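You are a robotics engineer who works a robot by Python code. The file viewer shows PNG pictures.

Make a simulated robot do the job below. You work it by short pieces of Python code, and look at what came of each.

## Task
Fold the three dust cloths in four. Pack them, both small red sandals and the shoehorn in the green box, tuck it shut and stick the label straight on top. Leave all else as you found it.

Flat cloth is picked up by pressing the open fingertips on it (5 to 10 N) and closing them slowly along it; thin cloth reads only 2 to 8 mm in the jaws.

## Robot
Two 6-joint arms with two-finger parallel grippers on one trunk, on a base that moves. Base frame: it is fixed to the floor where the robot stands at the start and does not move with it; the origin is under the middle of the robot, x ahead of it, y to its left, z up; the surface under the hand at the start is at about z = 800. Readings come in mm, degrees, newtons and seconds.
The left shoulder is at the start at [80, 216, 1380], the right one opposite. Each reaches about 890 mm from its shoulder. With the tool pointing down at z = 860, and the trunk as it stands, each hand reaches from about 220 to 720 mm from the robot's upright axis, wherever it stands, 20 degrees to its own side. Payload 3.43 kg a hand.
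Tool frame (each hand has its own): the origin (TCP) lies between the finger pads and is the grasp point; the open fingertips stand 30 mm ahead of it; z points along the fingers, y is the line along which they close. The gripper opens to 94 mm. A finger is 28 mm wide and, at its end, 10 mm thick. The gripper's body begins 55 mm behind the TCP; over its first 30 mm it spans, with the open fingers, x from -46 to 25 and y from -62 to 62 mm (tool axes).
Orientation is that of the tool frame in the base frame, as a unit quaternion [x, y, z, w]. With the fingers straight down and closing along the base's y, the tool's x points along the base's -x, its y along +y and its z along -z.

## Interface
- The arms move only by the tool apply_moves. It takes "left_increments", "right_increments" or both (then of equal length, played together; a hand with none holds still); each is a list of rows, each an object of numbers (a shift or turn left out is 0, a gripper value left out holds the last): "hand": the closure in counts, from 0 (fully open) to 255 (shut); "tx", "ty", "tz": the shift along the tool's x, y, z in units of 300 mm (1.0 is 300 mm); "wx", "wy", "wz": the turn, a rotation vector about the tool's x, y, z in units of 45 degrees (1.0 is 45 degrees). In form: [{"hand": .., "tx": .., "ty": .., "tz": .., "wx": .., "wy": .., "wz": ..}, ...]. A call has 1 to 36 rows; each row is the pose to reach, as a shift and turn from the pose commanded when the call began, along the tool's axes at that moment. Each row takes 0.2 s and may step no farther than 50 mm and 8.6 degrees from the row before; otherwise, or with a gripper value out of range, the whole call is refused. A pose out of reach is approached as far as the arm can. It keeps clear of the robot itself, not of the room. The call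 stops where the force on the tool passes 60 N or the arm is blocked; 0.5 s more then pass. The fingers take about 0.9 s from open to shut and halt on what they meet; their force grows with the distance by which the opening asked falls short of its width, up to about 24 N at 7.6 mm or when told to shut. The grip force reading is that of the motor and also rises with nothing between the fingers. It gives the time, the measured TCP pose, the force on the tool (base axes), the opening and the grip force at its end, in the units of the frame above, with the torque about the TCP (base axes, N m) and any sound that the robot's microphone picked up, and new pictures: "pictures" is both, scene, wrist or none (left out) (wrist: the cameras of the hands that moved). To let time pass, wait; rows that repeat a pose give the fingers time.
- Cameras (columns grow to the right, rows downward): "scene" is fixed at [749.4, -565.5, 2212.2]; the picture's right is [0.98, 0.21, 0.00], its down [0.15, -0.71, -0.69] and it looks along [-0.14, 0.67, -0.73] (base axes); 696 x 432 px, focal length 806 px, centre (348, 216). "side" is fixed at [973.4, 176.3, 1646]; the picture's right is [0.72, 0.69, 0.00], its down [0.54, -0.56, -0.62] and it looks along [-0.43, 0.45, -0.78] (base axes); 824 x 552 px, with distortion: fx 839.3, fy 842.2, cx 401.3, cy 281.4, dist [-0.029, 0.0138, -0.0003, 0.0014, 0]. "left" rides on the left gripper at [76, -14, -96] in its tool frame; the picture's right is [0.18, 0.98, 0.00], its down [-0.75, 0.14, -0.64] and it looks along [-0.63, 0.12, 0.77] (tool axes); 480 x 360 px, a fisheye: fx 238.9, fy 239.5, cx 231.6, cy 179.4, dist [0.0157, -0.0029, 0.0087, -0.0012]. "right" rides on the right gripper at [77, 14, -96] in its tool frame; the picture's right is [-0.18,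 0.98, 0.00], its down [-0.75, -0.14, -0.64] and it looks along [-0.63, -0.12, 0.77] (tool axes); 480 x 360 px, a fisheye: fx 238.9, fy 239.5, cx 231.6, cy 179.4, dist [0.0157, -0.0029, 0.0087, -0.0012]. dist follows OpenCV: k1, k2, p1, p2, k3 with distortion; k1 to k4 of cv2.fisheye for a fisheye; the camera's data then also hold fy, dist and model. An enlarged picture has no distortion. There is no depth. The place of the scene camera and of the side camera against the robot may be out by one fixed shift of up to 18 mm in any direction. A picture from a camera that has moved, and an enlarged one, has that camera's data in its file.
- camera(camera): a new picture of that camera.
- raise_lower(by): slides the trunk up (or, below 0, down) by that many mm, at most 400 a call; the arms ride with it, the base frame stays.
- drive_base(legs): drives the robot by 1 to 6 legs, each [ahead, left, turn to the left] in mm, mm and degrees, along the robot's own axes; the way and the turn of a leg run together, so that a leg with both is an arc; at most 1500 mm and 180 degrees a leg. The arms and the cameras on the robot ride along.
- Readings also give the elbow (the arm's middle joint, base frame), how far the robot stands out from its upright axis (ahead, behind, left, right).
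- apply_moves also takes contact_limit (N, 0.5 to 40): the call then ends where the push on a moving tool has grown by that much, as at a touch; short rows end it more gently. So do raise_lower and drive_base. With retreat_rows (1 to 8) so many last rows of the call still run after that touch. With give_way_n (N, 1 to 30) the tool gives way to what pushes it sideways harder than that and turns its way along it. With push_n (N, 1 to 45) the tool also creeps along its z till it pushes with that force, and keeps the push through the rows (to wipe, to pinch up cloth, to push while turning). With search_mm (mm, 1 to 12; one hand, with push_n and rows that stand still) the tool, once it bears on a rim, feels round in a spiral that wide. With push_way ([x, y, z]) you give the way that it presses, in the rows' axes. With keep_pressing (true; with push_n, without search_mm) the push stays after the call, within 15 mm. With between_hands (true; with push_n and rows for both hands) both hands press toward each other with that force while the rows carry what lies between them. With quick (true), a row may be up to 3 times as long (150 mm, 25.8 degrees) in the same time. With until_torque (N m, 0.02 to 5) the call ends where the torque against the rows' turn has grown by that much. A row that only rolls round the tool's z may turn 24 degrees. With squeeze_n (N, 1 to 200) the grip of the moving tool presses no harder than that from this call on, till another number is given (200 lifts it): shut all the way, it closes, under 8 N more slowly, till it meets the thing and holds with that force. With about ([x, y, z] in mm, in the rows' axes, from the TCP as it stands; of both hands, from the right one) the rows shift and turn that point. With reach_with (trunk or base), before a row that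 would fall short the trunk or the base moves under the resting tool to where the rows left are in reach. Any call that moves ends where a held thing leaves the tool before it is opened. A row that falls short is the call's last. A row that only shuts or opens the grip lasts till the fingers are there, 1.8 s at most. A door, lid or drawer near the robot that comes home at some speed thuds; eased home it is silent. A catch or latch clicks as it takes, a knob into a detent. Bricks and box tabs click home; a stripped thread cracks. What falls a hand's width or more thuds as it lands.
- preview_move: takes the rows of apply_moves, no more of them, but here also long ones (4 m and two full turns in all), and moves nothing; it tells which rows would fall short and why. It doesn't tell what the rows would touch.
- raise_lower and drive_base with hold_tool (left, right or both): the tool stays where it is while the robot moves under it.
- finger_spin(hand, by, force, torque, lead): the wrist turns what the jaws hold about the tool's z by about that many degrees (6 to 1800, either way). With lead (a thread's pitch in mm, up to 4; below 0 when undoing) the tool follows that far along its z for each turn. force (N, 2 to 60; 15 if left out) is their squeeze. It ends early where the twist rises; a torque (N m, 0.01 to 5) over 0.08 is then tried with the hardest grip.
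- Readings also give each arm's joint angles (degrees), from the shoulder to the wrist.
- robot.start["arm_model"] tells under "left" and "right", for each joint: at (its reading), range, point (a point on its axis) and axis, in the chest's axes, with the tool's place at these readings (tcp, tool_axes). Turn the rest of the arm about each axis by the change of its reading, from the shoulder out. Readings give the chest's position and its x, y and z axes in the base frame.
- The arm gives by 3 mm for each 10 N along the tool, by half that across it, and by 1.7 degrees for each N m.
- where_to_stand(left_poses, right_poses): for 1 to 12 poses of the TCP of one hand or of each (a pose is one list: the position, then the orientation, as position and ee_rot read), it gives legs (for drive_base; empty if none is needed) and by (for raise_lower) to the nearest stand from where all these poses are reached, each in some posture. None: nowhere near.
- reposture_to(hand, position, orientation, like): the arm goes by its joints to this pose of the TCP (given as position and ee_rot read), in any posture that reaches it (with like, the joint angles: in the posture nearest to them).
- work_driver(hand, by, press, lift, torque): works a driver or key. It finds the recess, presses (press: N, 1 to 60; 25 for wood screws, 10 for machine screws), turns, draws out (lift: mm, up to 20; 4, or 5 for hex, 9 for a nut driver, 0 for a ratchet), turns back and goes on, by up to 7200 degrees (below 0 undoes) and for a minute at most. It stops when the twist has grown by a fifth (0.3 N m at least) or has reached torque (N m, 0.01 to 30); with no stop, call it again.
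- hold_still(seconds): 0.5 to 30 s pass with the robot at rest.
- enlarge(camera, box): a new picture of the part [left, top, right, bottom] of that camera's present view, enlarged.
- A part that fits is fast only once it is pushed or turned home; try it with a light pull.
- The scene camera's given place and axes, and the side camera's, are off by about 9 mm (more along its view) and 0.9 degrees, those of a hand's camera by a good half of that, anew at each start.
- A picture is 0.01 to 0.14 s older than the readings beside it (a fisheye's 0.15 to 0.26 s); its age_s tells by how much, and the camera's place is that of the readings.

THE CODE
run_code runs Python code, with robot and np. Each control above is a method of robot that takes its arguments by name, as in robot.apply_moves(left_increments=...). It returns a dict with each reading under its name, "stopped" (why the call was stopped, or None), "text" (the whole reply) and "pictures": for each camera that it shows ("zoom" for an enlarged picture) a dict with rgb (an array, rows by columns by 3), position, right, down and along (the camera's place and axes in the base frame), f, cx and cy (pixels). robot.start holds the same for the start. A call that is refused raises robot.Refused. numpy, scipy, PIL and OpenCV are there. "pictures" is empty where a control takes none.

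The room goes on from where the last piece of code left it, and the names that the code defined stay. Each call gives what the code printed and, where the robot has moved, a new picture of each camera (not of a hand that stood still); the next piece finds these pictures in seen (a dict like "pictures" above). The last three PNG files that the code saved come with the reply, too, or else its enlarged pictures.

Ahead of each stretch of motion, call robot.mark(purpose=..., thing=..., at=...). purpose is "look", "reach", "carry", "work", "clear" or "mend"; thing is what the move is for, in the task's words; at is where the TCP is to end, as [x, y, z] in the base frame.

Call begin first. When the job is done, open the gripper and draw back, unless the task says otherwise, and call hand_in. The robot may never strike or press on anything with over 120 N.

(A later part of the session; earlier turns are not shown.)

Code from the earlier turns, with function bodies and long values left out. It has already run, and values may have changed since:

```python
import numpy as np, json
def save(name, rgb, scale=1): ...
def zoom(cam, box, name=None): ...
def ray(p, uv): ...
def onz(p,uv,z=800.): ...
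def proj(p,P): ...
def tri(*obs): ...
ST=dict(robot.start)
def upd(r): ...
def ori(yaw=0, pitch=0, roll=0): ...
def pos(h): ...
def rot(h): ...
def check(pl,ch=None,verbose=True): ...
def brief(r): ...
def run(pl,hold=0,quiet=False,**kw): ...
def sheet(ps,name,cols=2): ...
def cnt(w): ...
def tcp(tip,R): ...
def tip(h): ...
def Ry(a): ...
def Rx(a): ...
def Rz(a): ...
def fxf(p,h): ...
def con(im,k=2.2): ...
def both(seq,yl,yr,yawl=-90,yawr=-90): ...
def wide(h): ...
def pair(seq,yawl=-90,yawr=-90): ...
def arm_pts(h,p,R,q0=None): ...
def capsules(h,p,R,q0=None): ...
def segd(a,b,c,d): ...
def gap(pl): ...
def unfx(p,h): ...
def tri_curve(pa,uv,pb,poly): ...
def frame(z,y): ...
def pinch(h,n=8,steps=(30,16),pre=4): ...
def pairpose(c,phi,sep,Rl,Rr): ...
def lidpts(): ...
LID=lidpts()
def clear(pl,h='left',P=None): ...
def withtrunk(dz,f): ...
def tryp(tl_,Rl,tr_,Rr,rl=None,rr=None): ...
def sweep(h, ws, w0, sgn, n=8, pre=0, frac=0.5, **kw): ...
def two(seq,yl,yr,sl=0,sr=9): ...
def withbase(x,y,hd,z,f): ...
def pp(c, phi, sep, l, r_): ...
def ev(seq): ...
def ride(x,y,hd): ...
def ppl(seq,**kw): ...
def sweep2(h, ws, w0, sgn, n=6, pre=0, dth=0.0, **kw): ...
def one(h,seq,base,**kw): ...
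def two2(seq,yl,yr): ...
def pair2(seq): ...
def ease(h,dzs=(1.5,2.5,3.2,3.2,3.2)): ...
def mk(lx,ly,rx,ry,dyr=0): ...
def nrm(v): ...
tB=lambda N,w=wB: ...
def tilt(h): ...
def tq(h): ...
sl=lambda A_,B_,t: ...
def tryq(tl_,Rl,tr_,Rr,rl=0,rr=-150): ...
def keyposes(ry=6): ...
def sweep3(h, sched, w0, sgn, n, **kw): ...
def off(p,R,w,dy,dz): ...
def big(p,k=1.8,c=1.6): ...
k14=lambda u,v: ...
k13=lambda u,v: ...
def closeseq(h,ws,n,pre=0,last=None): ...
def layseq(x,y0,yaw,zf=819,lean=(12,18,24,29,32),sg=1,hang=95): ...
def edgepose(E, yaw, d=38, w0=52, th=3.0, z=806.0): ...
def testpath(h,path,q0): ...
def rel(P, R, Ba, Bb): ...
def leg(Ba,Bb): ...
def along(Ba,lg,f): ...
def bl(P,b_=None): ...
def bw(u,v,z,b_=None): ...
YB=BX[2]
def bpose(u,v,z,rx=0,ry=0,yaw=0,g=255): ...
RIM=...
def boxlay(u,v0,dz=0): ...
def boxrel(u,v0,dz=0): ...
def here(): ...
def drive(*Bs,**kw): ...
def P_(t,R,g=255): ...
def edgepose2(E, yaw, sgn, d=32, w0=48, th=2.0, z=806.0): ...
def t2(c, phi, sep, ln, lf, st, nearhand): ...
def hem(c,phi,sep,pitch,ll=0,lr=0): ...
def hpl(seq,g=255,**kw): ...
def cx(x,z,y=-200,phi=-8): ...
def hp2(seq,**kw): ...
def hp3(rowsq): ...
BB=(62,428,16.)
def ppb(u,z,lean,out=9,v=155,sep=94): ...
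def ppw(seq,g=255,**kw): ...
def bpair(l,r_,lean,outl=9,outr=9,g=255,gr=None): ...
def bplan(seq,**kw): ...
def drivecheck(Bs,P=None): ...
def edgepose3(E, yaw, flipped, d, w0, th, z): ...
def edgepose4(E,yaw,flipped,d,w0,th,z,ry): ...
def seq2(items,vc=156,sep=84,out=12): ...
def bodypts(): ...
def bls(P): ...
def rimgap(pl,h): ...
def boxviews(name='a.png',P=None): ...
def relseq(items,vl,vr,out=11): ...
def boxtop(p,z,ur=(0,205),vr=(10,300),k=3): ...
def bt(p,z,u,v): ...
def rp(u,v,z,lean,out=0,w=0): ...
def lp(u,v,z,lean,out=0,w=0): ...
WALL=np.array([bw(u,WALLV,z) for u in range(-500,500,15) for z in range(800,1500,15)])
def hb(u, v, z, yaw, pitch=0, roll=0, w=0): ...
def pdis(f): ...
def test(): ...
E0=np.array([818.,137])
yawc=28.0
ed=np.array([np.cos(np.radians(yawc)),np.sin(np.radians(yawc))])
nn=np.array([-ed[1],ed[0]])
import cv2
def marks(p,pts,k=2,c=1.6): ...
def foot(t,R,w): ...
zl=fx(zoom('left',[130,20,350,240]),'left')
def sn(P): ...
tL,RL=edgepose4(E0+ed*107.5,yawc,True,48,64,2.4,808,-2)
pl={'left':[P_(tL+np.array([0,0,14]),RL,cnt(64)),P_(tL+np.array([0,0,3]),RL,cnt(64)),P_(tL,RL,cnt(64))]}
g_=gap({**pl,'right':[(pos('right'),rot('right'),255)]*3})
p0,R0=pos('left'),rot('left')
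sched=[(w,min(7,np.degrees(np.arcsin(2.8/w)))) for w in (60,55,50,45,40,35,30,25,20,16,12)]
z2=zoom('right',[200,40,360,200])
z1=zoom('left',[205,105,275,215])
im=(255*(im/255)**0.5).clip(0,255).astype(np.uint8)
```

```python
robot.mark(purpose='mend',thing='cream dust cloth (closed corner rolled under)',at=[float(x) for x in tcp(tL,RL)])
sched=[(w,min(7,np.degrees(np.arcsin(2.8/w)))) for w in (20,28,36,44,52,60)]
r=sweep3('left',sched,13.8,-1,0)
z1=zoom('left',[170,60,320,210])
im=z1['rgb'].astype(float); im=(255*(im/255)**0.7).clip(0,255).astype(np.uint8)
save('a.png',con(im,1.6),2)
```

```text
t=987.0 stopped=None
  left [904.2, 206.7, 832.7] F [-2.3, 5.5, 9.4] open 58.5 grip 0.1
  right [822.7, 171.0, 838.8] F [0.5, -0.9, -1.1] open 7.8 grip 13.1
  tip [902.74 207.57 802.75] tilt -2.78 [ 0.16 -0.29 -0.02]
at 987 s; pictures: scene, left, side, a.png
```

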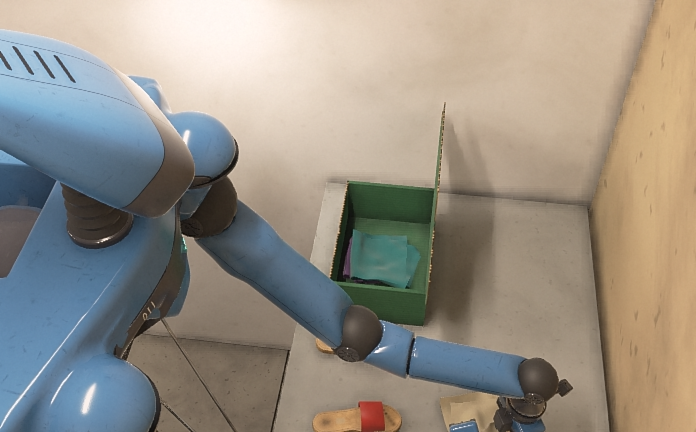

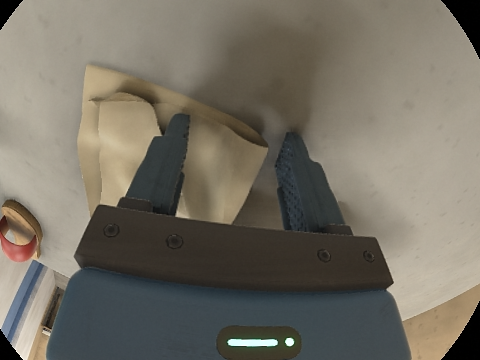

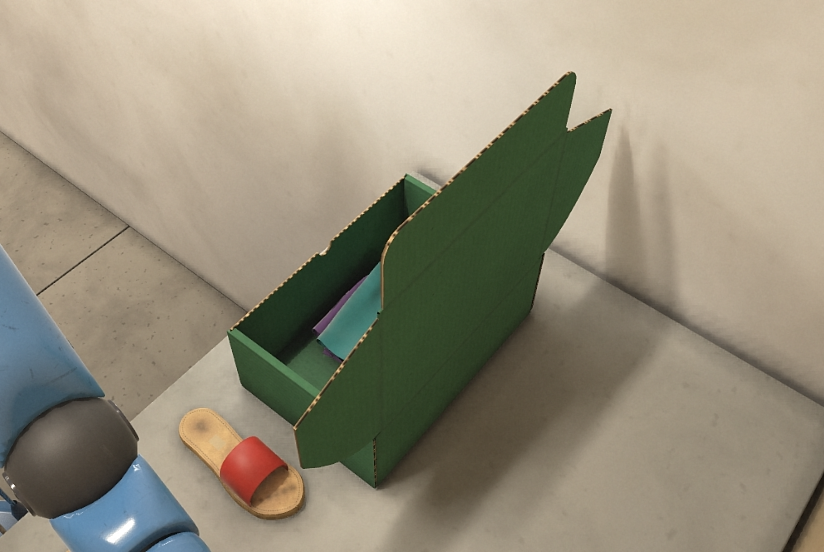

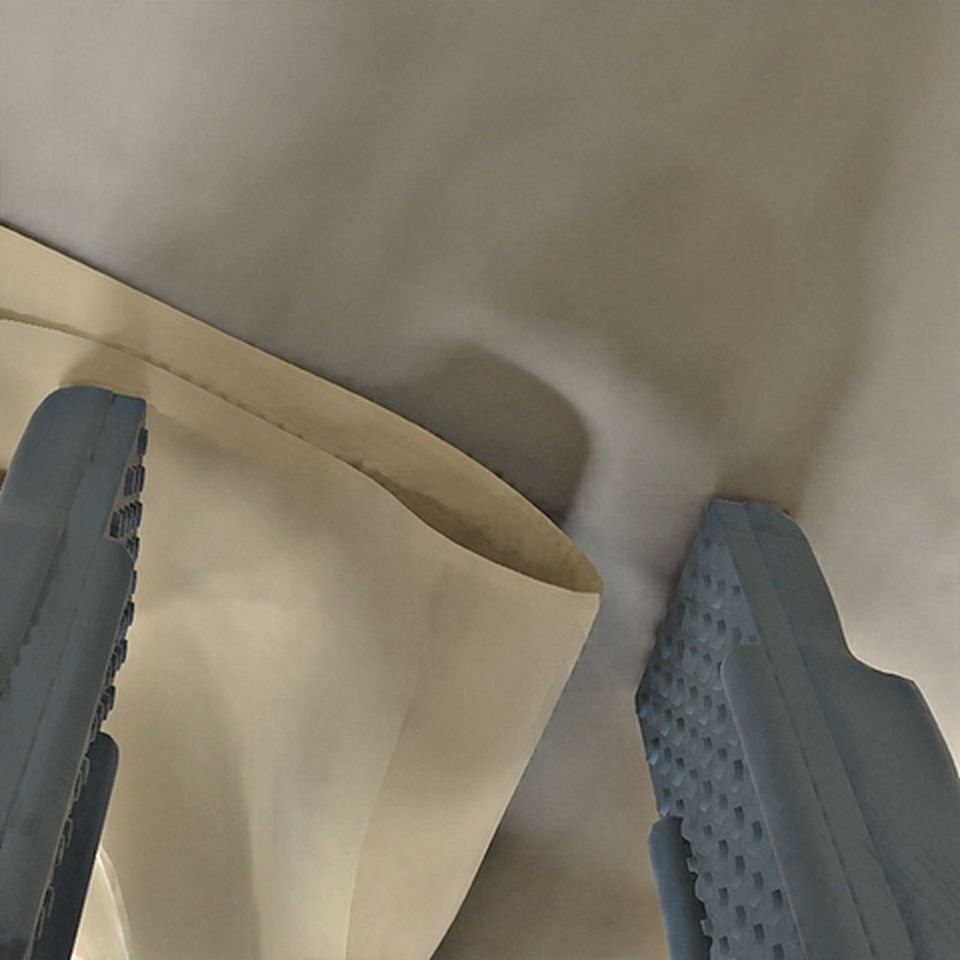

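```python
robot.mark(purpose='reach',thing='cream dust cloth',at=[896.,220.,833.])
tl=tip('left'); print(sn(tl))
def lsw(w,th,zs=800.6,npin=49):
    R=Rz(yawc)@Rx(th)@Ry(-2)@ori(180); ny=Rz(yawc)@Rx(th)@np.array([0,1.,0])
    pinxy=E0+ed*107.5+nn*npin
    zc=max(803.0,zs+(w/2+10)*np.sin(np.radians(th)))
    c=np.r_[pinxy-ny[:2]*w/2,zc]
    return P_(c,R,cnt(w))
rows=[lsw(w,th) for w,th in [(55,4),(50,6),(45,8),(40,10),(35,12),(30,14),(25,15),(20,15),(15,15)]]
g_=gap({'left':rows,'right':[(pos('right'),rot('right'),255)]*len(rows)})
print([np.round(p+R[:,2]*30,1) for p,R,g in rows])
```

```text
[108.   22.5 802.7]
least gap between arms 5 (parts 5,5) at row 4
[array([902.8, 206.5, 803.2]), array([901.6, 208.8, 804.3]), array([900.4, 211.1, 805.1]), array([899.2, 213.3, 805.8]), array([897.9, 215.6, 806.3]), array([896.7, 217.9, 806.6]), array([895.6, 220.1, 806.4]), array([894.4, 222.2, 805.8]), array([893.3, 224.3, 805.1])]
at 987 s; pictures: none, as the robot has not moved
```

```python
r=run({'left':rows})
z1=zoom('left',[185,70,305,200])
im=z1['rgb'].astype(float); im=(255*(im/255)**0.6).clip(0,255).astype(np.uint8)
save('a.png',con(im,1.7),2)
```

```text
t=989.0 stopped=None
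  left [901.1, 211.2, 834.3] F [4.0, -7.2, 9.2] open 15.3 grip 3.0
  right [823.2, 169.9, 838.7] F [-2.0, -2.4, -2.2] open 7.8 grip 12.7
at 989 s; pictures: scene, left, side, a.png
```

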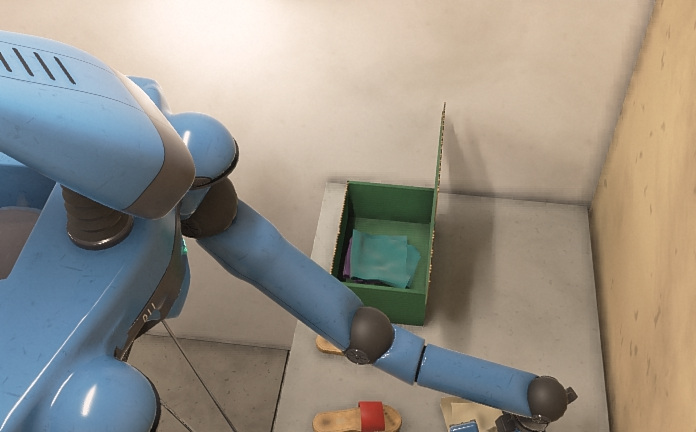

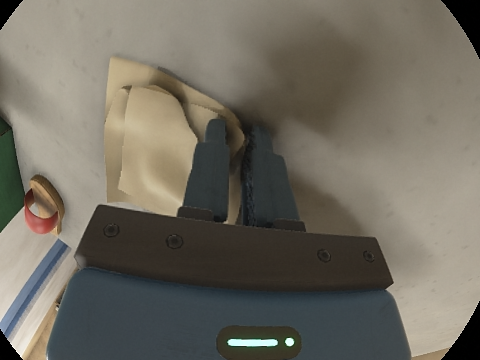

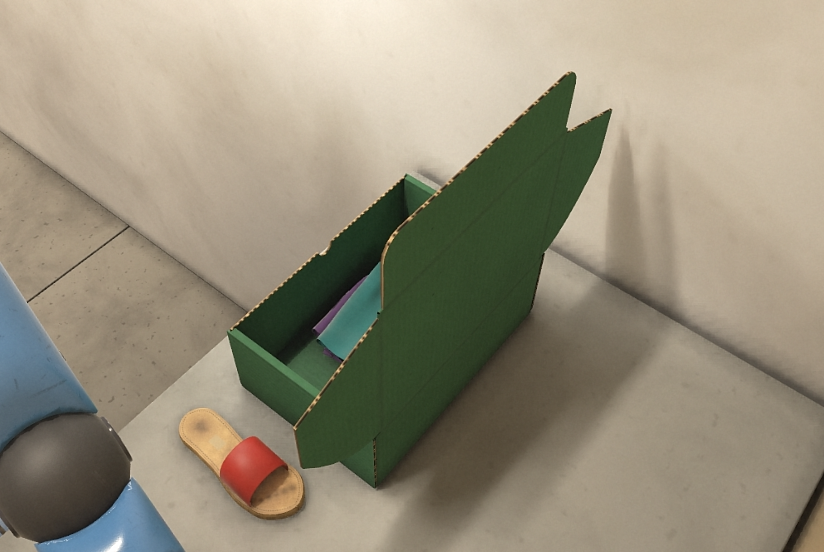

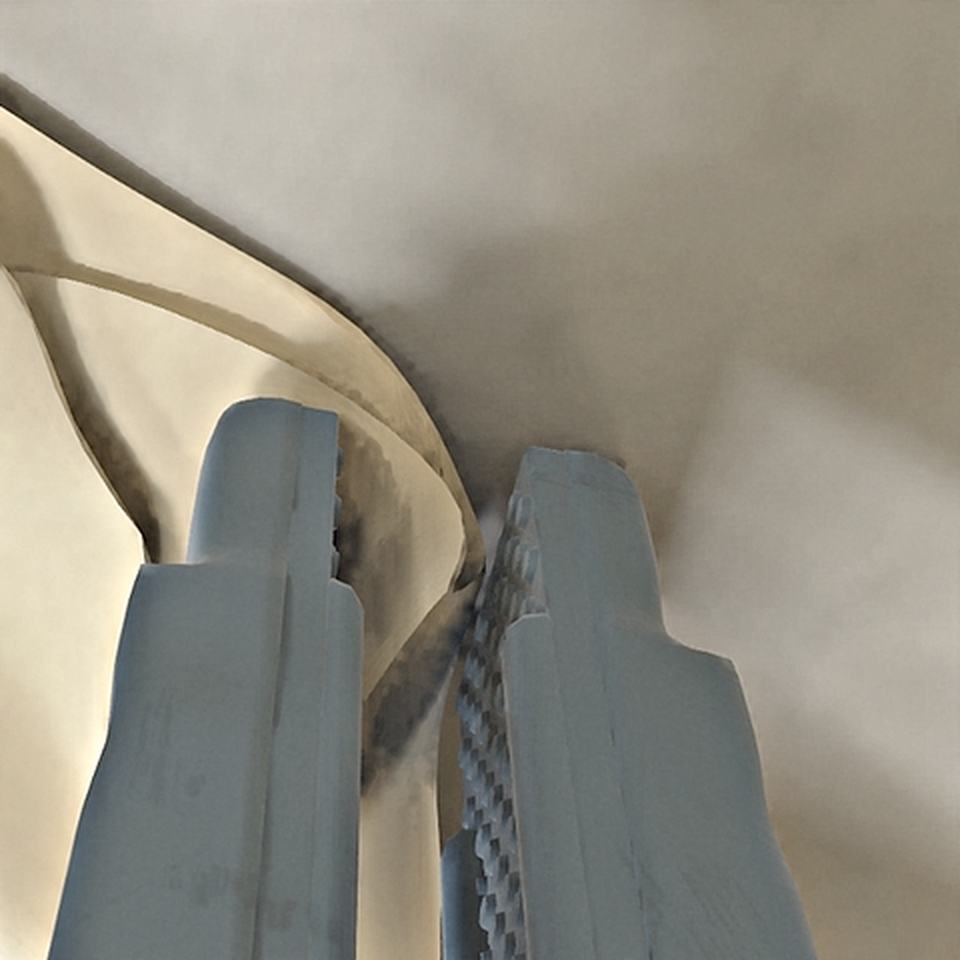

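```python
p0,R0=pos('left'),rot('left')
r=run({'left':[(p0+np.r_[-nn*2.5,1.5],R0,255)]},squeeze_n=14)
print(tip('left'),tip('right'),np.linalg.norm(tip('left')-tip('right')))
mid=(tip('left')+tip('right'))/2
Pc,Rc=rel(bw(100,155,1040),np.eye(3),BB,here()); phi=-90+YB+np.degrees(np.arctan2(Rc[1,0],Rc[0,0])); print(Pc,phi)
sepc=79
sq=[((mid[0]+nn[0]*8,mid[1]+nn[1]*8,836),-153,sepc,(-14,6),(-34,-17)),((mid[0]+nn[0]*24+6,mid[1]+nn[1]*24-6,885),-146,sepc,(-8,11),(-30,-15)),((852,165,938),-124,sepc,(0,14),(-12,-14)),((Pc[0],Pc[1],965),phi,sepc,(32,13),(32,-13))]
pl=ppw(sq,step=30,ang=6.5)
check(pl); gap(pl); clear(pl,'left',LID)
print(np.round([np.linalg.norm((a[0]+a[1][:,2]*30)-(b[0]+b[1][:,2]*30)) for a,b in zip(pl['left'],pl['right'])],1))
```

```text
t=989.6 stopped=None
  left [900.0, 212.8, 834.3] F [1.0, -1.0, 7.7] open 9.9 grip 9.6
  right [822.9, 171.4, 838.7] F [-2.5, -2.6, -1.6] open 7.8 grip 12.7
[895.49 219.16 805.33] [822.58 189.5  814.78] 79.27133833950364
[ 833.4    71.86 1040.  ] -96.36909380050592
left 17 rows; worst ik err 32.0 
   qmin [ -13.54   12.77    0.     47.15  -10.34 -115.   -149.49] qmax [ -4.21  43.45   0.   118.01  17.63 -98.31 -86.73] 
   qend [-13.54  12.77   0.   118.01  12.22 -98.31 -86.73]
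right 17 rows; worst ik err 0.0 
   qmin [ -26.16   11.24    0.     73.37   -7.99 -111.1   -59.51] qmax [-24.23  31.25   0.   120.2   32.46 -78.44   7.9 ] 
   qend [-25.89  11.24   0.   120.2   -7.99 -97.94 -59.51]
least gap between arms 8 (parts 5,5) at row 0
left arm to obstacle: 61 (part 1, row 6)
[78.9 78.7 78.6 77.7 77.5 77.5 77.5 77.7 77.6 77.2 76.9 76.7 76.7 77.  77.6 78.5 79. ]
at 990 s; pictures: scene, left, side
```

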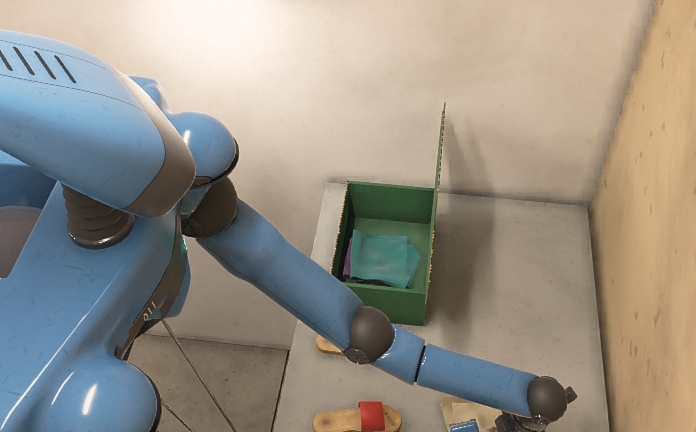

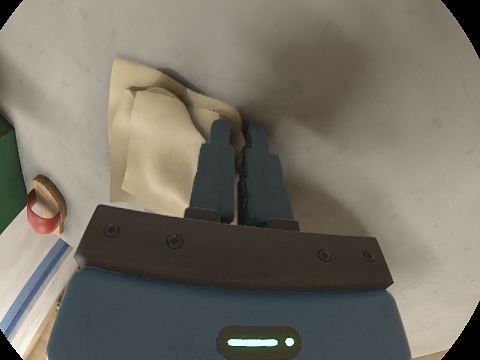

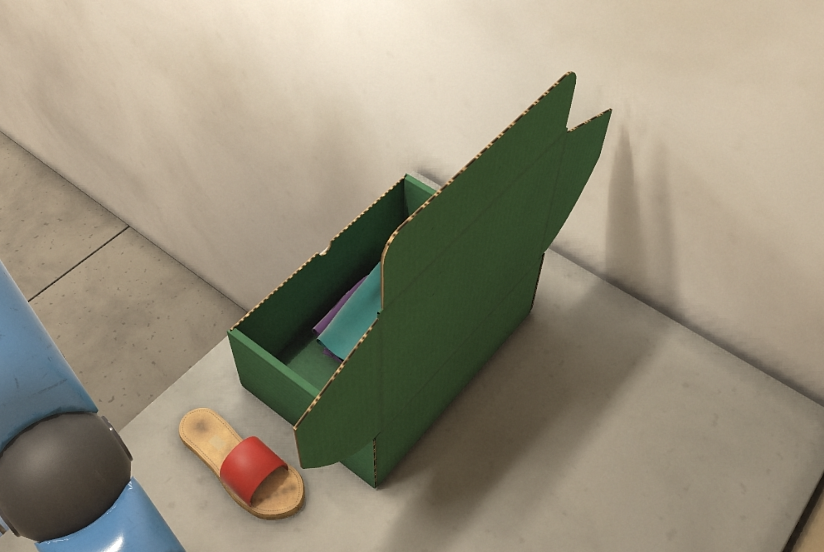

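```python
sq=[((mid[0]+nn[0]*8,mid[1]+nn[1]*8,834),-153,sepc,(-13,6),(-34,-17)),((mid[0]+nn[0]*20+8,mid[1]+nn[1]*20-8,874),-144,sepc,(-3,9),(-27,-17)),((856,168,915),-124,sepc,(15,12),(-2,-16)),((Pc[0],Pc[1]+10,965),phi,sepc,(32,13),(32,-13))]
pl=ppw(sq,step=30,ang=6.5)
check(pl); g_=gap(pl); clear(pl,'left',LID)
print(np.round([np.linalg.norm((a[0]+a[1][:,2]*30)-(b[0]+b[1][:,2]*30)) for a,b in zip(pl['left'],pl['right'])],1))
```

```text
left 16 rows; worst ik err 0.0 
   qmin [ -12.04   12.6     0.     47.72   -9.88 -113.   -149.33] qmax [ -1.1   42.41   0.   118.26  20.7  -98.63 -87.83] 
   qend [-12.04  12.6    0.   118.26  13.03 -98.63 -87.83]
right 16 rows; worst ik err 0.0 
   qmin [ -28.36   11.96    0.     73.41   -8.71 -104.76  -58.48] qmax [-24.26  28.19   0.   119.19  32.44 -78.36   7.12] 
   qend [-27.19  11.96   0.   119.19  -8.71 -97.79 -58.48]
least gap between arms 8 (parts 5,5) at row 0
left arm to obstacle: 39 (part 1, row 7)
[78.9 78.6 78.6 77.9 77.8 77.7 77.7 77.8 77.8 77.5 77.1 76.8 77.  77.5 78.4 79. ]
at 990 s; pictures: none, as the robot has not moved
```

```python
robot.mark(purpose='carry',thing='cream dust cloth',at=[float(x) for x in bw(100,155,1040)])
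r=run(pl,hold=1)
z3=zoom('left',[130,0,350,220]); z4=zoom('right',[130,0,350,220])
sheet([z3,z4],'a.png',cols=2)
```

```text
t=993.4 stopped=None
  left [824.4, 129.5, 988.0] F [0.8, 1.5, 0.1] open 6.3 grip 20.5
  right [813.7, 37.2, 988.8] F [-0.4, 1.8, -0.9] open 7.5 grip 11.7
at 994 s; pictures: scene, right, left, side, a.png
```

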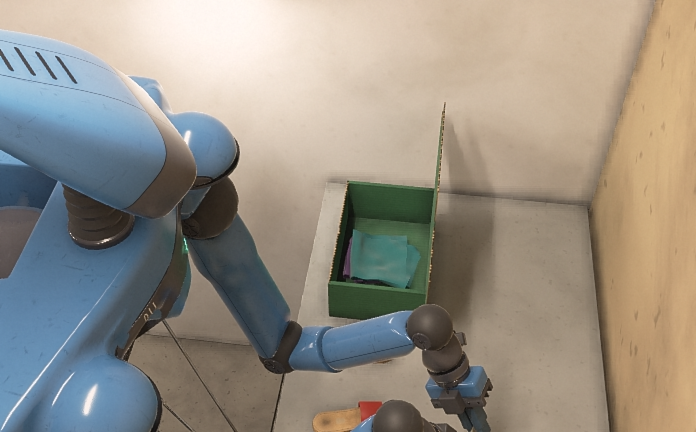

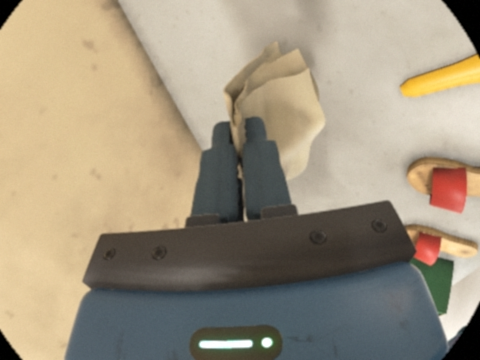

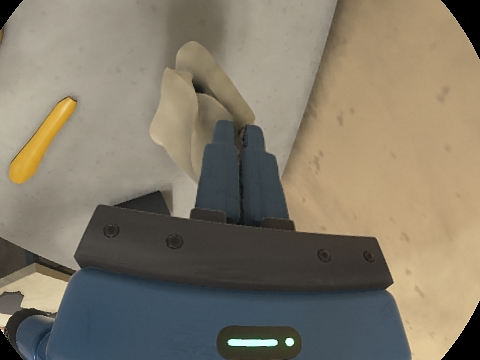

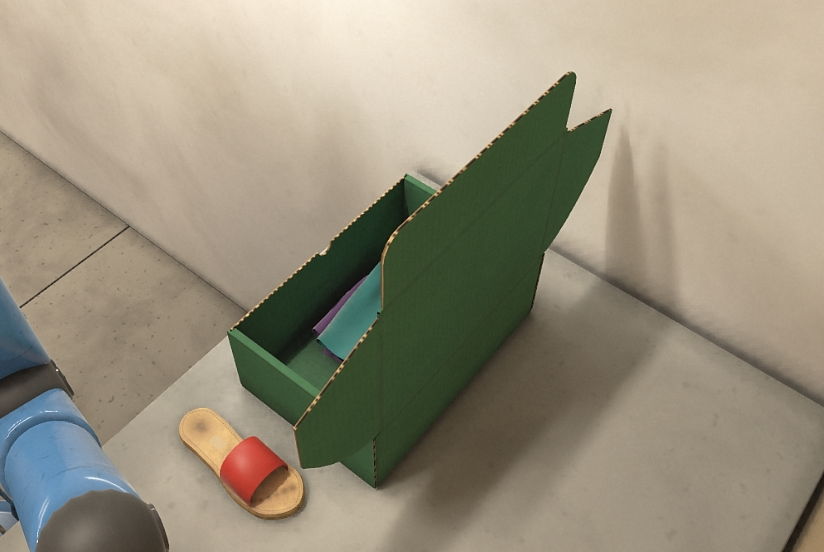

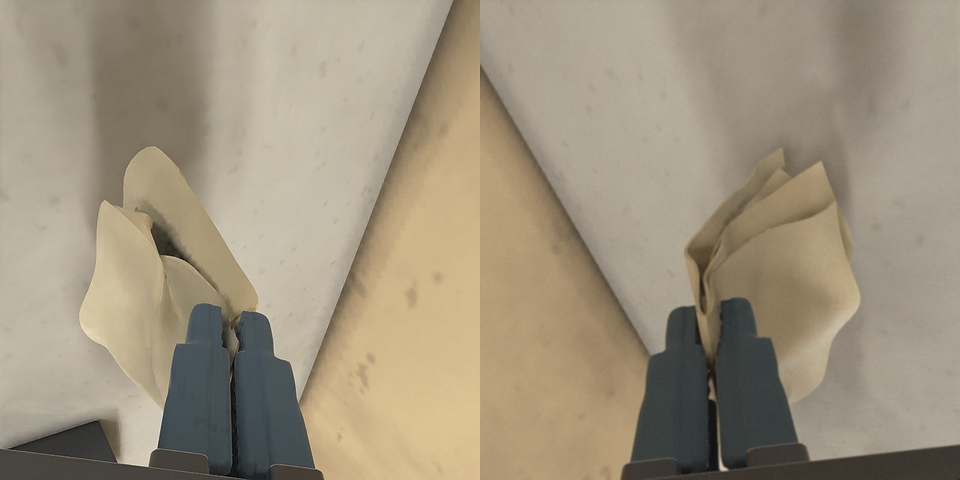

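```python
r=upd(robot.raise_lower(by=76)); print(ST['chest position'],tip('left'),tip('right'))
d1=drivecheck([(70,120,4.),(66,424,15.5)]); d2=drivecheck([(70,120,4.),(66,424,15.5)],WALL)
assert d1>40 and d2>40
drive((70,120,4.),(66,424,15.5))
print(here(), bl(tip('left')), bl(tip('right')), ST['left_opening'],ST['right_opening'])
V=boxviews('a.png',bw(100,155,985))
```

```text
[287.6, 8.1, 1400.8] [ 838.24  120.61 1038.94] [ 829.57   41.69 1039.48]
(np.float64(66.82768505628893), 'left', 6, (np.float64(178.0), np.float64(63.0), np.float64(5.0)))
(np.float64(87.05924796217819), 'left', 6, (np.float64(66.0), np.float64(424.0), np.float64(16.0)))
t=1000.1 stopped=None
  left [574.1, 644.2, 1063.3] F [1.3, -0.1, 1.4] open 6.3 grip 21.0
  right [580.3, 551.4, 1065.2] F [0.8, -0.4, 0.4] open 7.5 grip 11.7
base [70.4, 427.4, 15.7] chest [68.2, 429.8, 1400.8]
(68.2, 429.8, 15.68726601062847) [ 105.78  202.91 1038.5 ] [ 105.41  123.44 1040.45] 6.3 7.5
at 1000 s; pictures: scene, right, left, side, a.png
```

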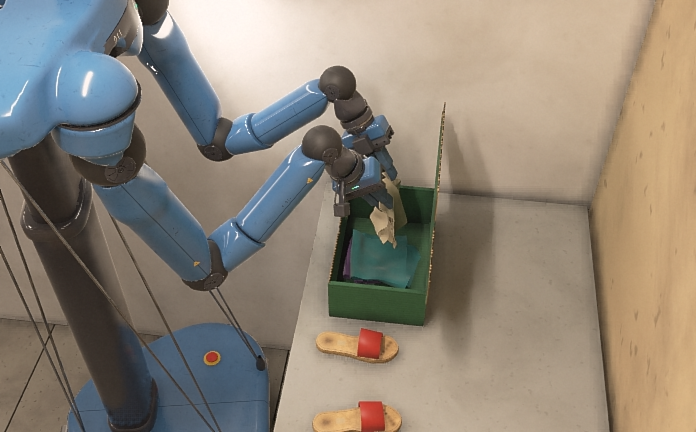

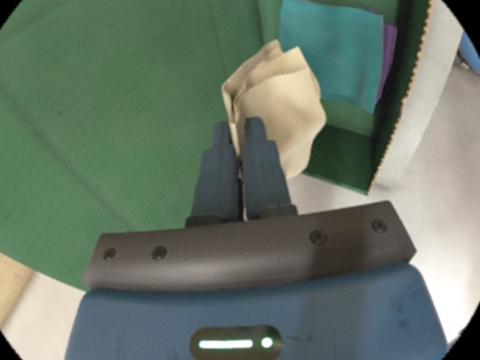

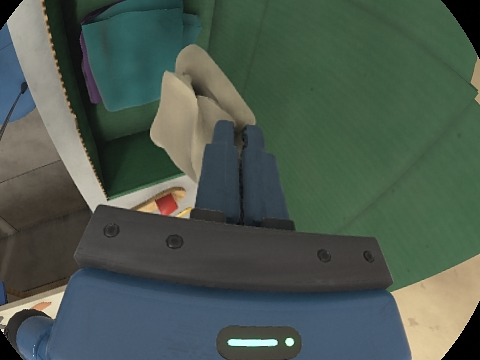

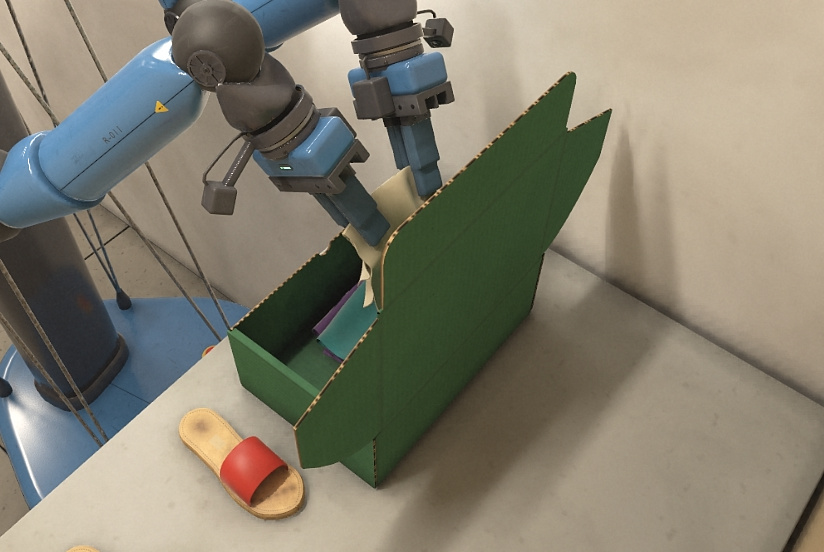

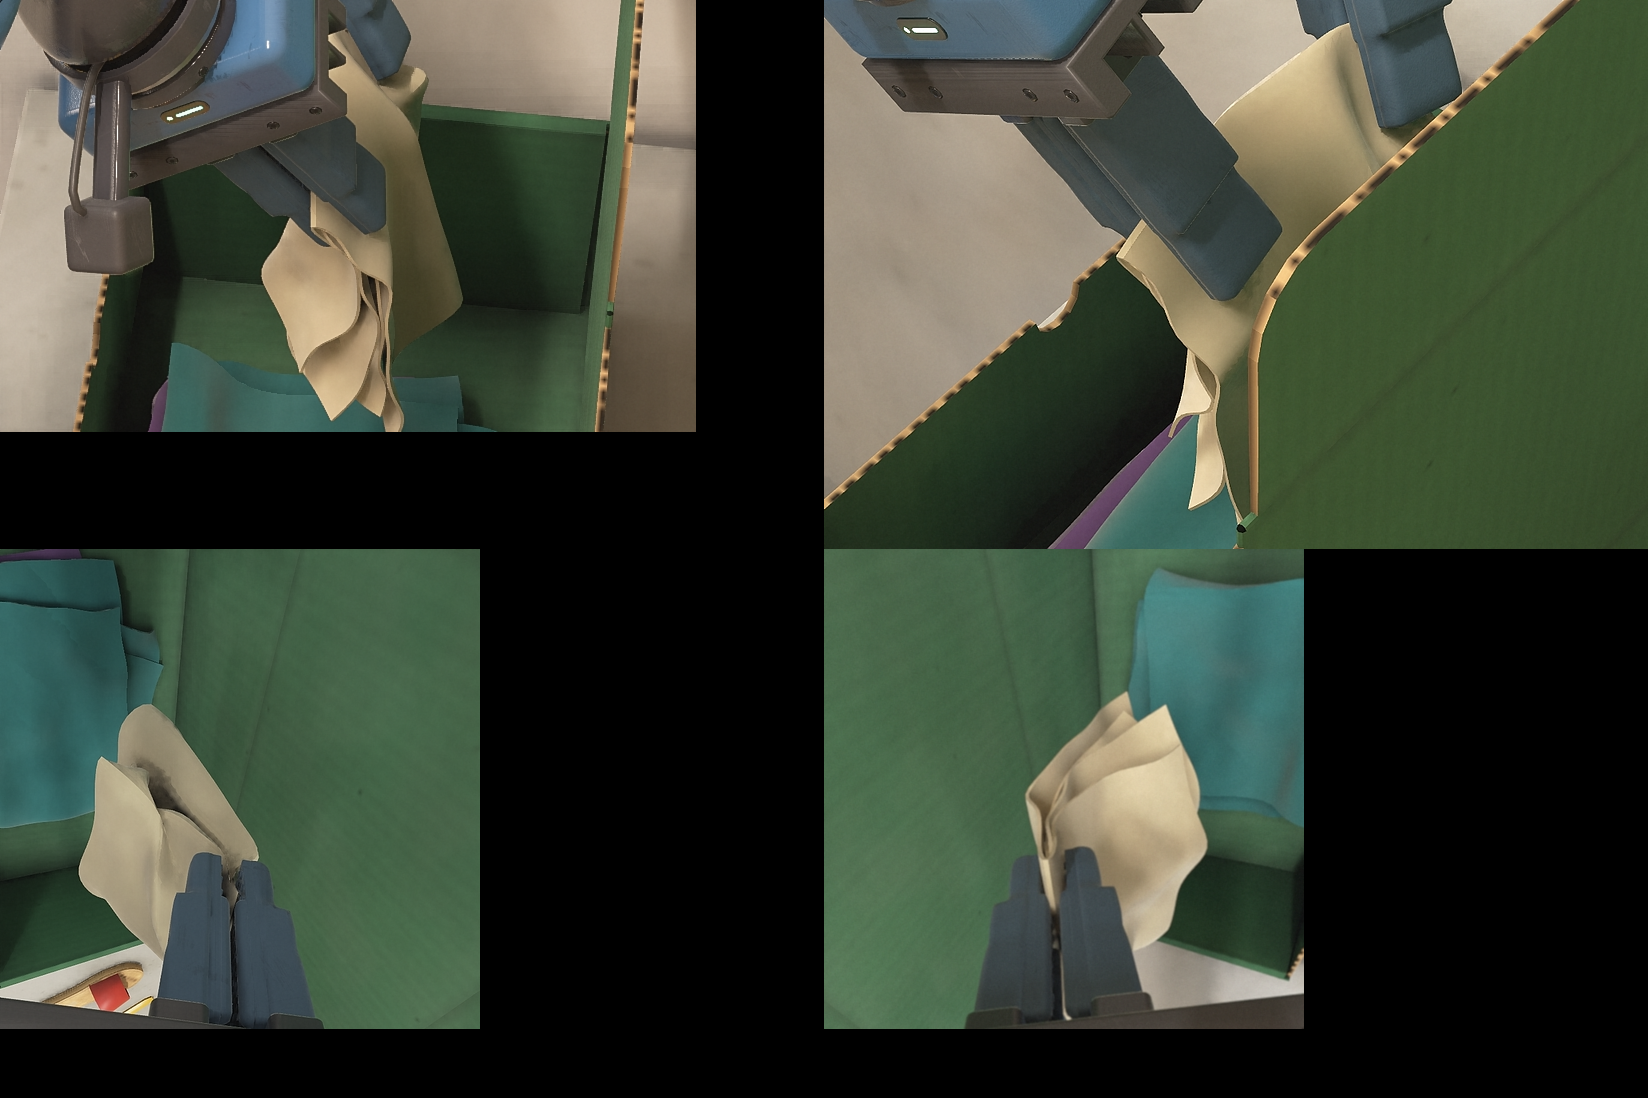

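```python
A,B,L_,R_=V
obs=[('c bottom layer',(A,(403,431)),(R_,(303,143))),('c2',(A,(380,416)),(R_,(303,163))),('c3',(A,(332,419)),(R_,(341,156))),('c4',(A,(302,371)),(R_,(358,193))),('c3 side',(B,(366,509)),(R_,(341,156))),('c4 side',(B,(347,436)),(R_,(358,193))),('back crease end',(A,(462,302)),(L_,(150,156))),('bulge',(A,(262,272)),(R_,(383,297))),('bulge L',(L_,(80,322)),(R_,(383,297))),('front crease end',(L_,(101,208)),(R_,(376,245)))]
for nm,o1,o2 in obs:
    t=tri(o1,o2); print(nm,np.round(bl(t[0])),np.round(t[1],1))
def test():
    for items in [[(100,1010,100,1010,20),(72,950,72,950,4),(72,926,72,926,2),(96,900,96,900,0),(118,862,118,862,0)]]:
        pl=bplan(seq2(items,vc=160,sep=79,out=13),step=16)
        check(pl); gap(pl)
        for h in ['left','right']: print(h,rimgap(pl,h),clear(pl,h,LID),clear(pl,h,RIM))
test()
```

```text
c bottom layer [125. 104. 932.] [3.2 3.2]
c2 [118. 105. 942.] [0.3 0.3]
c3 [100. 101. 942.] [0.5 0.5]
c4 [ 87. 108. 959.] [0.3 0.3]
c3 side [102. 104. 939.] [0.5 0.5]
c4 side [ 88. 111. 955.] [1.1 1.1]
back crease end [140. 206. 900.] [3.7 3.7]
bulge [ 66. 149. 971.] [0.4 0.4]
bulge L [ 69. 155. 964.] [1.2 1.2]
front crease end [ 99. 176. 895.] [8.2 8.2]
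left 13 rows; worst ik err 0.0 
   qmin [ -12.48   13.67    0.     70.4    13.   -112.04  -87.77] qmax [-12.1   26.14   0.   115.99  13.9  -96.19 -83.77] 
   qend [-12.31  26.14   0.    70.4   13.   -96.19 -87.77]
right 13 rows; worst ik err 0.0 
   qmin [ -26.15   12.69    0.     78.09   -6.39 -107.59  -60.36] qmax [-16.9   21.2    0.   117.61  11.51 -92.92 -54.59] 
   qend [-16.9   21.2    0.    78.09  11.49 -92.92 -60.36]
least gap between arms 19 (parts 5,5) at row 10
left arm to obstacle: 12 (part 4, row 12)
left arm to obstacle: 33 (part 4, row 12)
left [156. 149. 140. 131. 121. 111.  96.  83.  75.  67.  60.  57.  56.] 11.968141832698713 32.6058961807873
right arm to obstacle: 12 (part 4, row 12)
right arm to obstacle: 33 (part 4, row 12)
right [157. 149. 140. 131. 121. 111.  96.  83.  75.  67.  60.  57.  56.] 11.835167924179153 32.65245110348688
at 1000 s; pictures: none, as the robot has not moved
```

```python
itemsC=[(88,1005,88,1005,12),(66,965,66,965,-8),(60,938,60,938,-16),(72,922,72,922,-16),(96,895,96,895,-9),(120,862,120,862,-2)]
def test():
    pl=bplan(seq2(itemsC,vc=164,sep=79,out=13),step=16)
    check(pl); gap(pl)
    for h in ['left','right']: print(h,clear(pl,h,LID),clear(pl,h,RIM))
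    clear(pl,'left',WALL)
B0=here()
for z in (1460,1500):
    print('--',z); withbase(*B0,z,test)
print(ST['trunk travel left (down, up)'])
```

```text
-- 1460
left 14 rows; worst ik err 0.0 
   qmin [ -11.99    9.27    0.     53.97   13.04 -113.06  -90.63] qmax [-11.9   29.58   0.   110.45  14.24 -85.58 -83.92] 
   qend [-11.9   29.58   0.    53.97  13.06 -85.58 -90.63]
right 14 rows; worst ik err 0.0 
   qmin [ -26.33    8.29    0.     63.42   -6.34 -107.49  -62.62] qmax [-16.31  24.18   0.   112.02  19.8  -82.89 -54.32] 
   qend [-16.71  23.77   0.    63.42  12.46 -82.89 -62.62]
least gap between arms 19 (parts 5,5) at row 5
left arm to obstacle: 6 (part 4, row 13)
left arm to obstacle: 28 (part 4, row 13)
left 6.335319671233886 28.142436622001107
right arm to obstacle: 6 (part 4, row 13)
right arm to obstacle: 28 (part 4, row 13)
right 6.429597427533434 28.022846379598803
left arm to obstacle: 80 (part 6, row 10)
-- 1500
left 14 rows; worst ik err 0.0 
   qmin [ -11.99    7.15    0.     40.51   12.97 -106.41  -92.96] qmax [-11.9   33.01   0.   105.57  13.63 -75.81 -85.67] 
   qend [-11.9   33.01   0.    40.51  13.44 -75.81 -92.96]
right 14 rows; worst ik err 0.0 
   qmin [ -26.33    6.1     0.     52.69   -6.39 -100.94  -64.55] qmax [-16.31  25.87   0.   107.16  19.25 -74.45 -56.15] 
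   qend [-16.71  25.87   0.    52.69  12.84 -74.45 -64.55]
least gap between arms 19 (parts 5,5) at row 5
left arm to obstacle: 6 (part 4, row 13)
left arm to obstacle: 28 (part 4, row 13)
left 6.335319671233886 28.142436622001107
right arm to obstacle: 6 (part 4, row 13)
right arm to obstacle: 28 (part 4, row 13)
right 6.429597427533434 28.022846379598803
left arm to obstacle: 80 (part 6, row 10)
[-732.0, 108.0]
at 1000 s; pictures: none, as the robot has not moved
```

```python
r=upd(robot.raise_lower(by=66,hold_tool='both')); brief(r); print(ST['chest position'],bl(tip('left')),bl(tip('right')))
itemsC=[(88,1005,88,1005,12),(68,968,68,968,-8),(61,946,61,946,-16)]
pl=bplan(seq2(itemsC,vc=164,sep=79,out=13),step=22)
check(pl); g_=gap(pl); assert g_>8
robot.mark(purpose='carry',thing='cream dust cloth',at=[float(x) for x in bw(118,164,892)])
r=run(pl,hold=1)
V=boxviews('a.png',bw(70,160,890))
```

```text
t=1002.0 stopped=None
  left [574.1, 642.6, 1063.0] F [0.5, 0.6, 1.1] open 6.3 grip 20.9
  right [580.6, 550.2, 1064.4] F [0.2, -3.0, -0.1] open 7.5 grip 11.5
[68.2, 427.8, 1464.6] [ 105.7   201.36 1038.22] [ 105.63  122.2  1039.65]
left 8 rows; worst ik err 0.0 
   qmin [ -11.88    8.84    0.     70.52   13.   -113.12  -89.69] qmax [-11.67  27.28   0.   110.06  14.21 -90.31 -84.16] 
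   qend [ -11.67   27.28    0.     70.52   14.21 -113.12  -84.16]
right 8 rows; worst ik err 0.0 
   qmin [ -26.51    8.02    0.     77.78   -6.58 -107.24  -56.6 ] qmax [-17.14  22.71   0.   111.33  19.97 -88.75 -54.44] 
   qend [ -17.14   22.71    0.     77.78   19.97 -107.24  -54.68]
least gap between arms 19 (parts 5,5) at row 4
t=1004.2 stopped=None
  left [552.4, 643.1, 974.6] F [-0.4, -0.6, 1.6] open 6.3 grip 20.7
  right [559.0, 550.5, 975.1] F [1.2, -0.7, -1.2] open 7.2 grip 11.1
at 1005 s; pictures: scene, right, left, side, a.png
```

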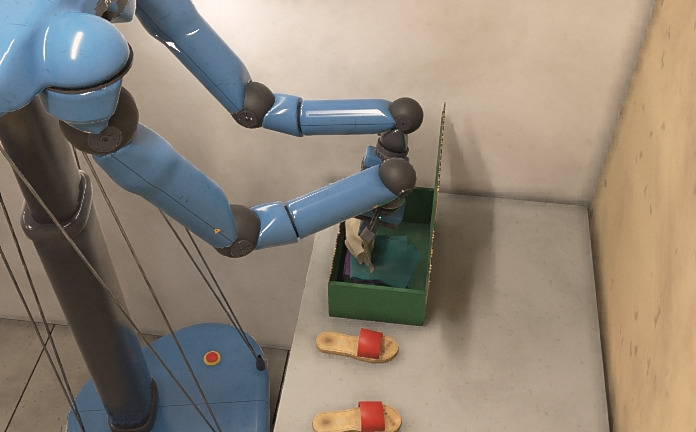

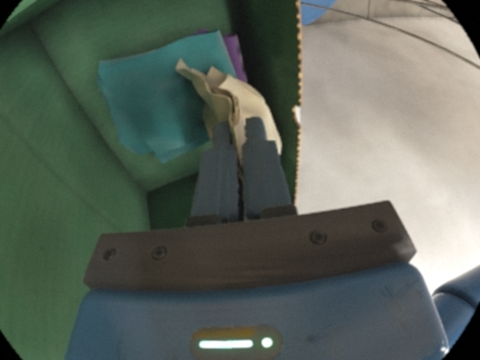

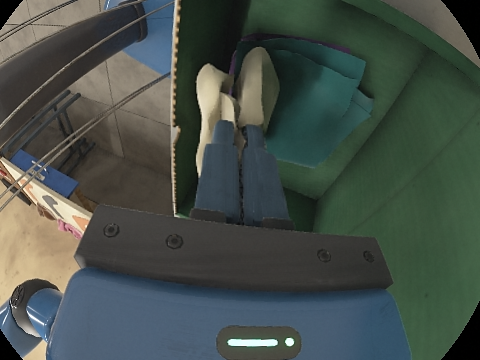

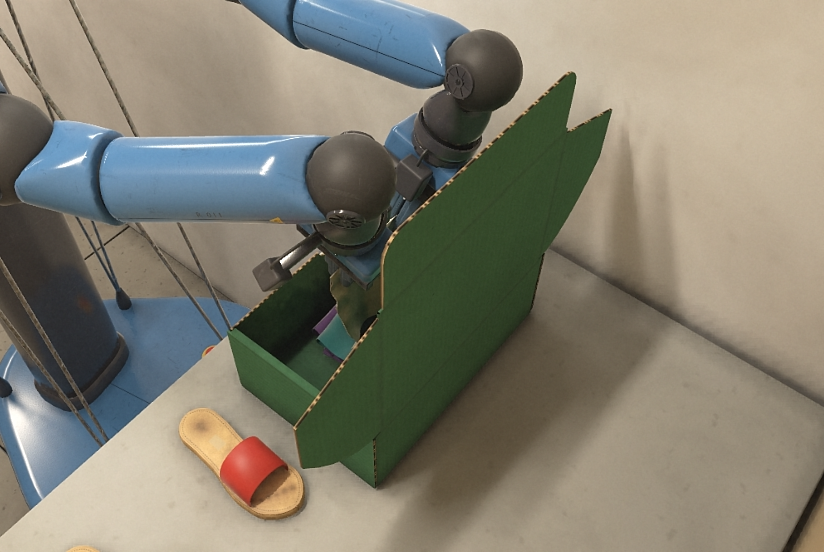

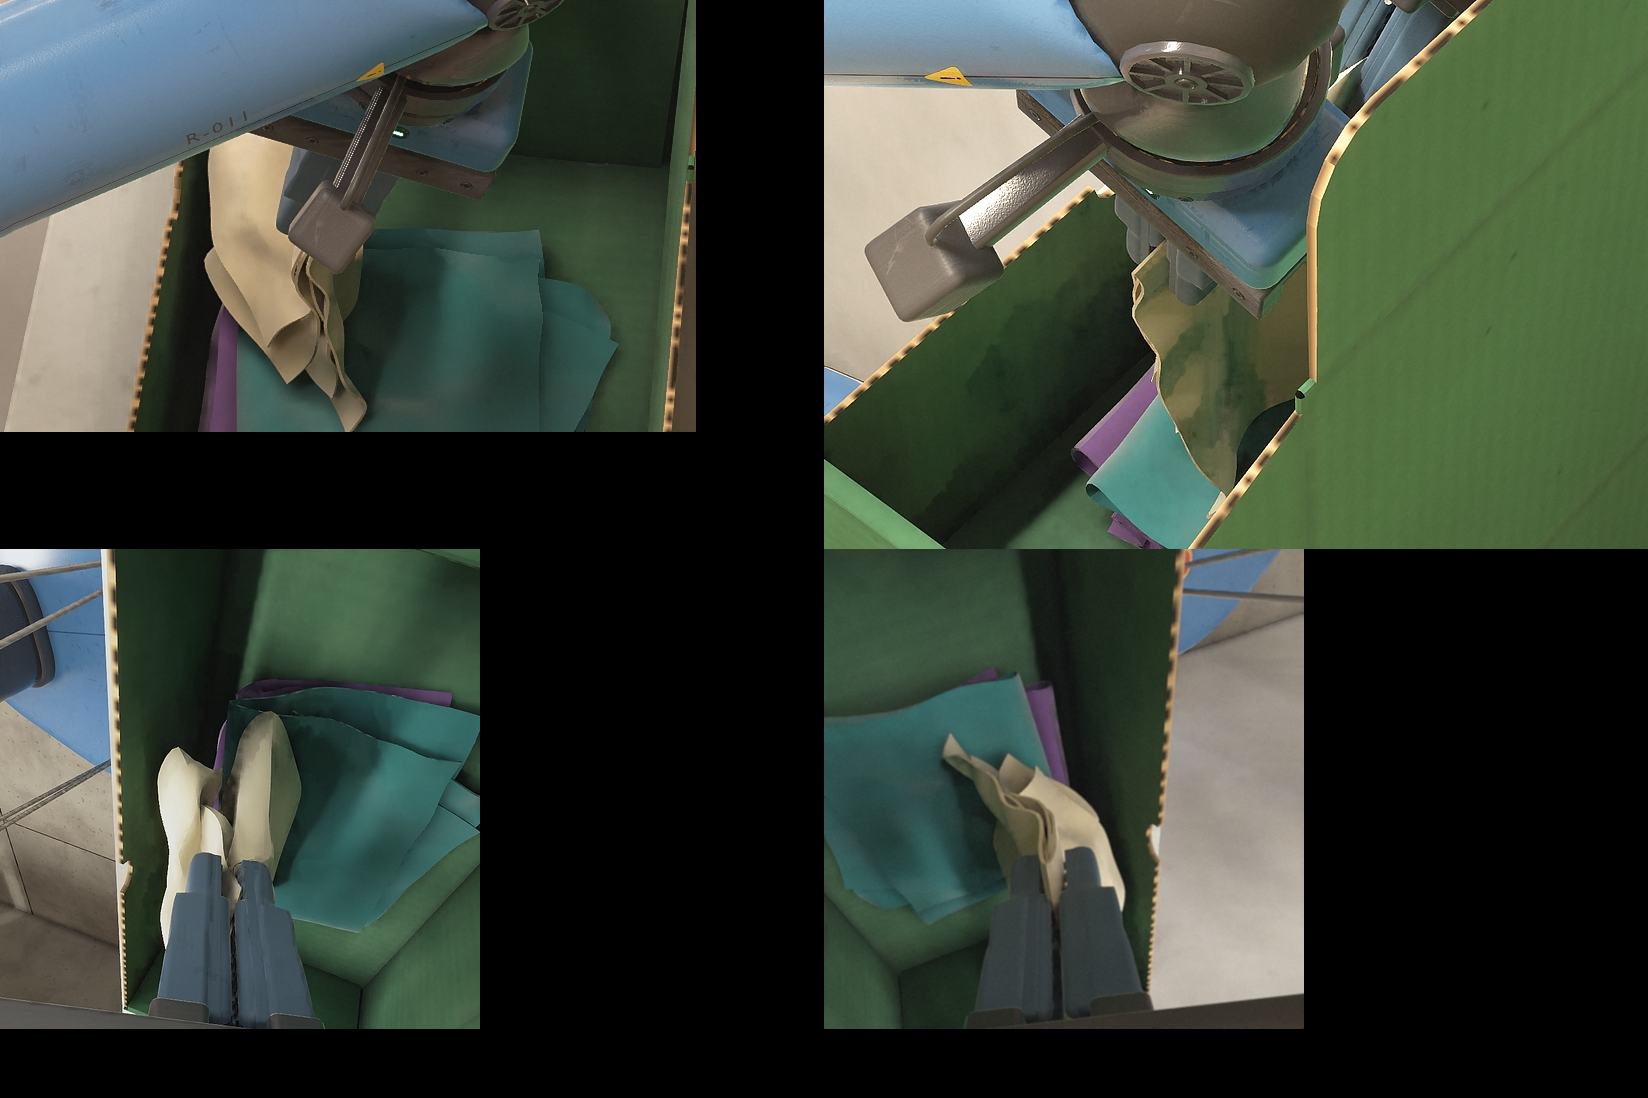

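```python
A,B,L_,R_=V
obs=[('c1',(A,(349,431)),(R_,(126,185))),('c1 side',(B,(385,520)),(R_,(126,185))),('c3',(A,(288,384)),(R_,(182,205))),('c4',(A,(272,351)),(R_,(213,217))),('front edge',(A,(204,262)),(L_,(178,198))),('front edge b',(A,(204,262)),(L_,(160,240)))]
for nm,o1,o2 in obs:
    t=tri(o1,o2); print(nm,np.round(bl(t[0])),np.round(t[1],1))
for uv in [(270,162),(300,235),(178,198)]:
    o,d_=ray(L_,uv)
    for s in (200,220,240,260):
        P=o+d_*s; print(uv,s,np.round(bl(P)),'%.0f'%np.linalg.norm(P-tip('left')),np.round(proj(A,P)),np.round(proj(R_,P)),np.round(proj(B,P)))
```

```text
c1 [ 76. 106. 836.] [0.9 0.9]
c1 side [ 77. 108. 832.] [0.2 0.2]
c3 [ 50. 123. 841.] [2. 2.]
c4 [ 41. 124. 859.] [0.5 0.5]
front edge [  1. 192. 834.] [2.8 2.8]
front edge b [  2. 175. 854.] [4.8 4.8]
(270, 162) 200 [ 52. 240. 869.] 86 [330. 131.] [233. 379.] [570. 182.]
(270, 162) 220 [ 49. 233. 851.] 101 [322. 172.] [227. 354.] [552. 224.]
(270, 162) 240 [ 46. 226. 832.] 117 [313. 213.] [221. 331.] [534. 264.]
(270, 162) 260 [ 44. 219. 814.] 135 [305. 253.] [215. 309.] [516. 304.]
(300, 235) 200 [ 75. 218. 877.] 72 [380. 161.] [199. 378.] [584. 237.]
(300, 235) 220 [ 75. 209. 859.] 88 [376. 205.] [190. 351.] [566. 285.]
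(300, 235) 240 [ 75. 200. 842.] 106 [372. 250.] [181. 326.] [549. 332.]
(300, 235) 260 [ 74. 191. 824.] 124 [369. 294.] [171. 301.] [532. 378.]
(178, 198) 200 [ 17. 220. 886.] 76 [244. 129.] [284. 360.] [460. 137.]
(178, 198) 220 [ 11. 211. 870.] 92 [227. 171.] [282. 332.] [431. 175.]
(178, 198) 240 [  5. 203. 853.] 109 [210. 212.] [279. 305.] [403. 212.]
(178, 198) 260 [ -1. 194. 836.] 127 [193. 253.] [277. 278.] [376. 248.]
at 1005 s; pictures: none, as the robot has not moved
```

```python
itemsC=[(59,949,34,952,-16),(61,940,37,939,-16),(71,931,58,930,-15),(90,915,85,915,-11),(106,891,104,890,-5),(119,866,119,863,0)]
pl=bplan(seq2(itemsC,vc=165,sep=79,out=13.5),step=14)
check(pl); g_=gap(pl)
cs=[clear(pl,h,LID) for h in ('left','right')]
assert g_>8 and min(cs)>5
r=run(pl,hold=1)
print(bl(tip('left')),bl(tip('right')))
V=boxviews('a.png',bw(100,160,850))
```

```text
left 12 rows; worst ik err 0.0 
   qmin [ -11.63   27.03    0.     56.98   13.5  -113.54  -91.42] qmax [-11.33  29.24   0.    71.2   14.66 -84.84 -84.02] 
   qend [-11.33  27.65   0.    56.98  13.56 -84.84 -91.42]
right 12 rows; worst ik err 0.0 
   qmin [ -18.62   19.2     0.     64.67   11.96 -108.62  -62.43] qmax [-16.86  23.07   0.    82.72  20.64 -80.79 -52.62] 
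   qend [-17.32  22.5    0.    64.67  11.96 -80.79 -62.43]
least gap between arms 17 (parts 5,5) at row 2
left arm to obstacle: 12 (part 4, row 11)
right arm to obstacle: 11 (part 4, row 11)
t=1007.4 stopped=None
  left [602.7, 648.0, 894.8] F [1.1, 0.3, 1.1] open 6.3 grip 20.8
  right [609.4, 555.8, 891.8] F [0.5, -1.4, -0.1] open 7.2 grip 10.8
[119.09 204.53 865.63] [119.06 126.17 862.65]
at 1007 s; pictures: scene, right, left, side, a.png
```

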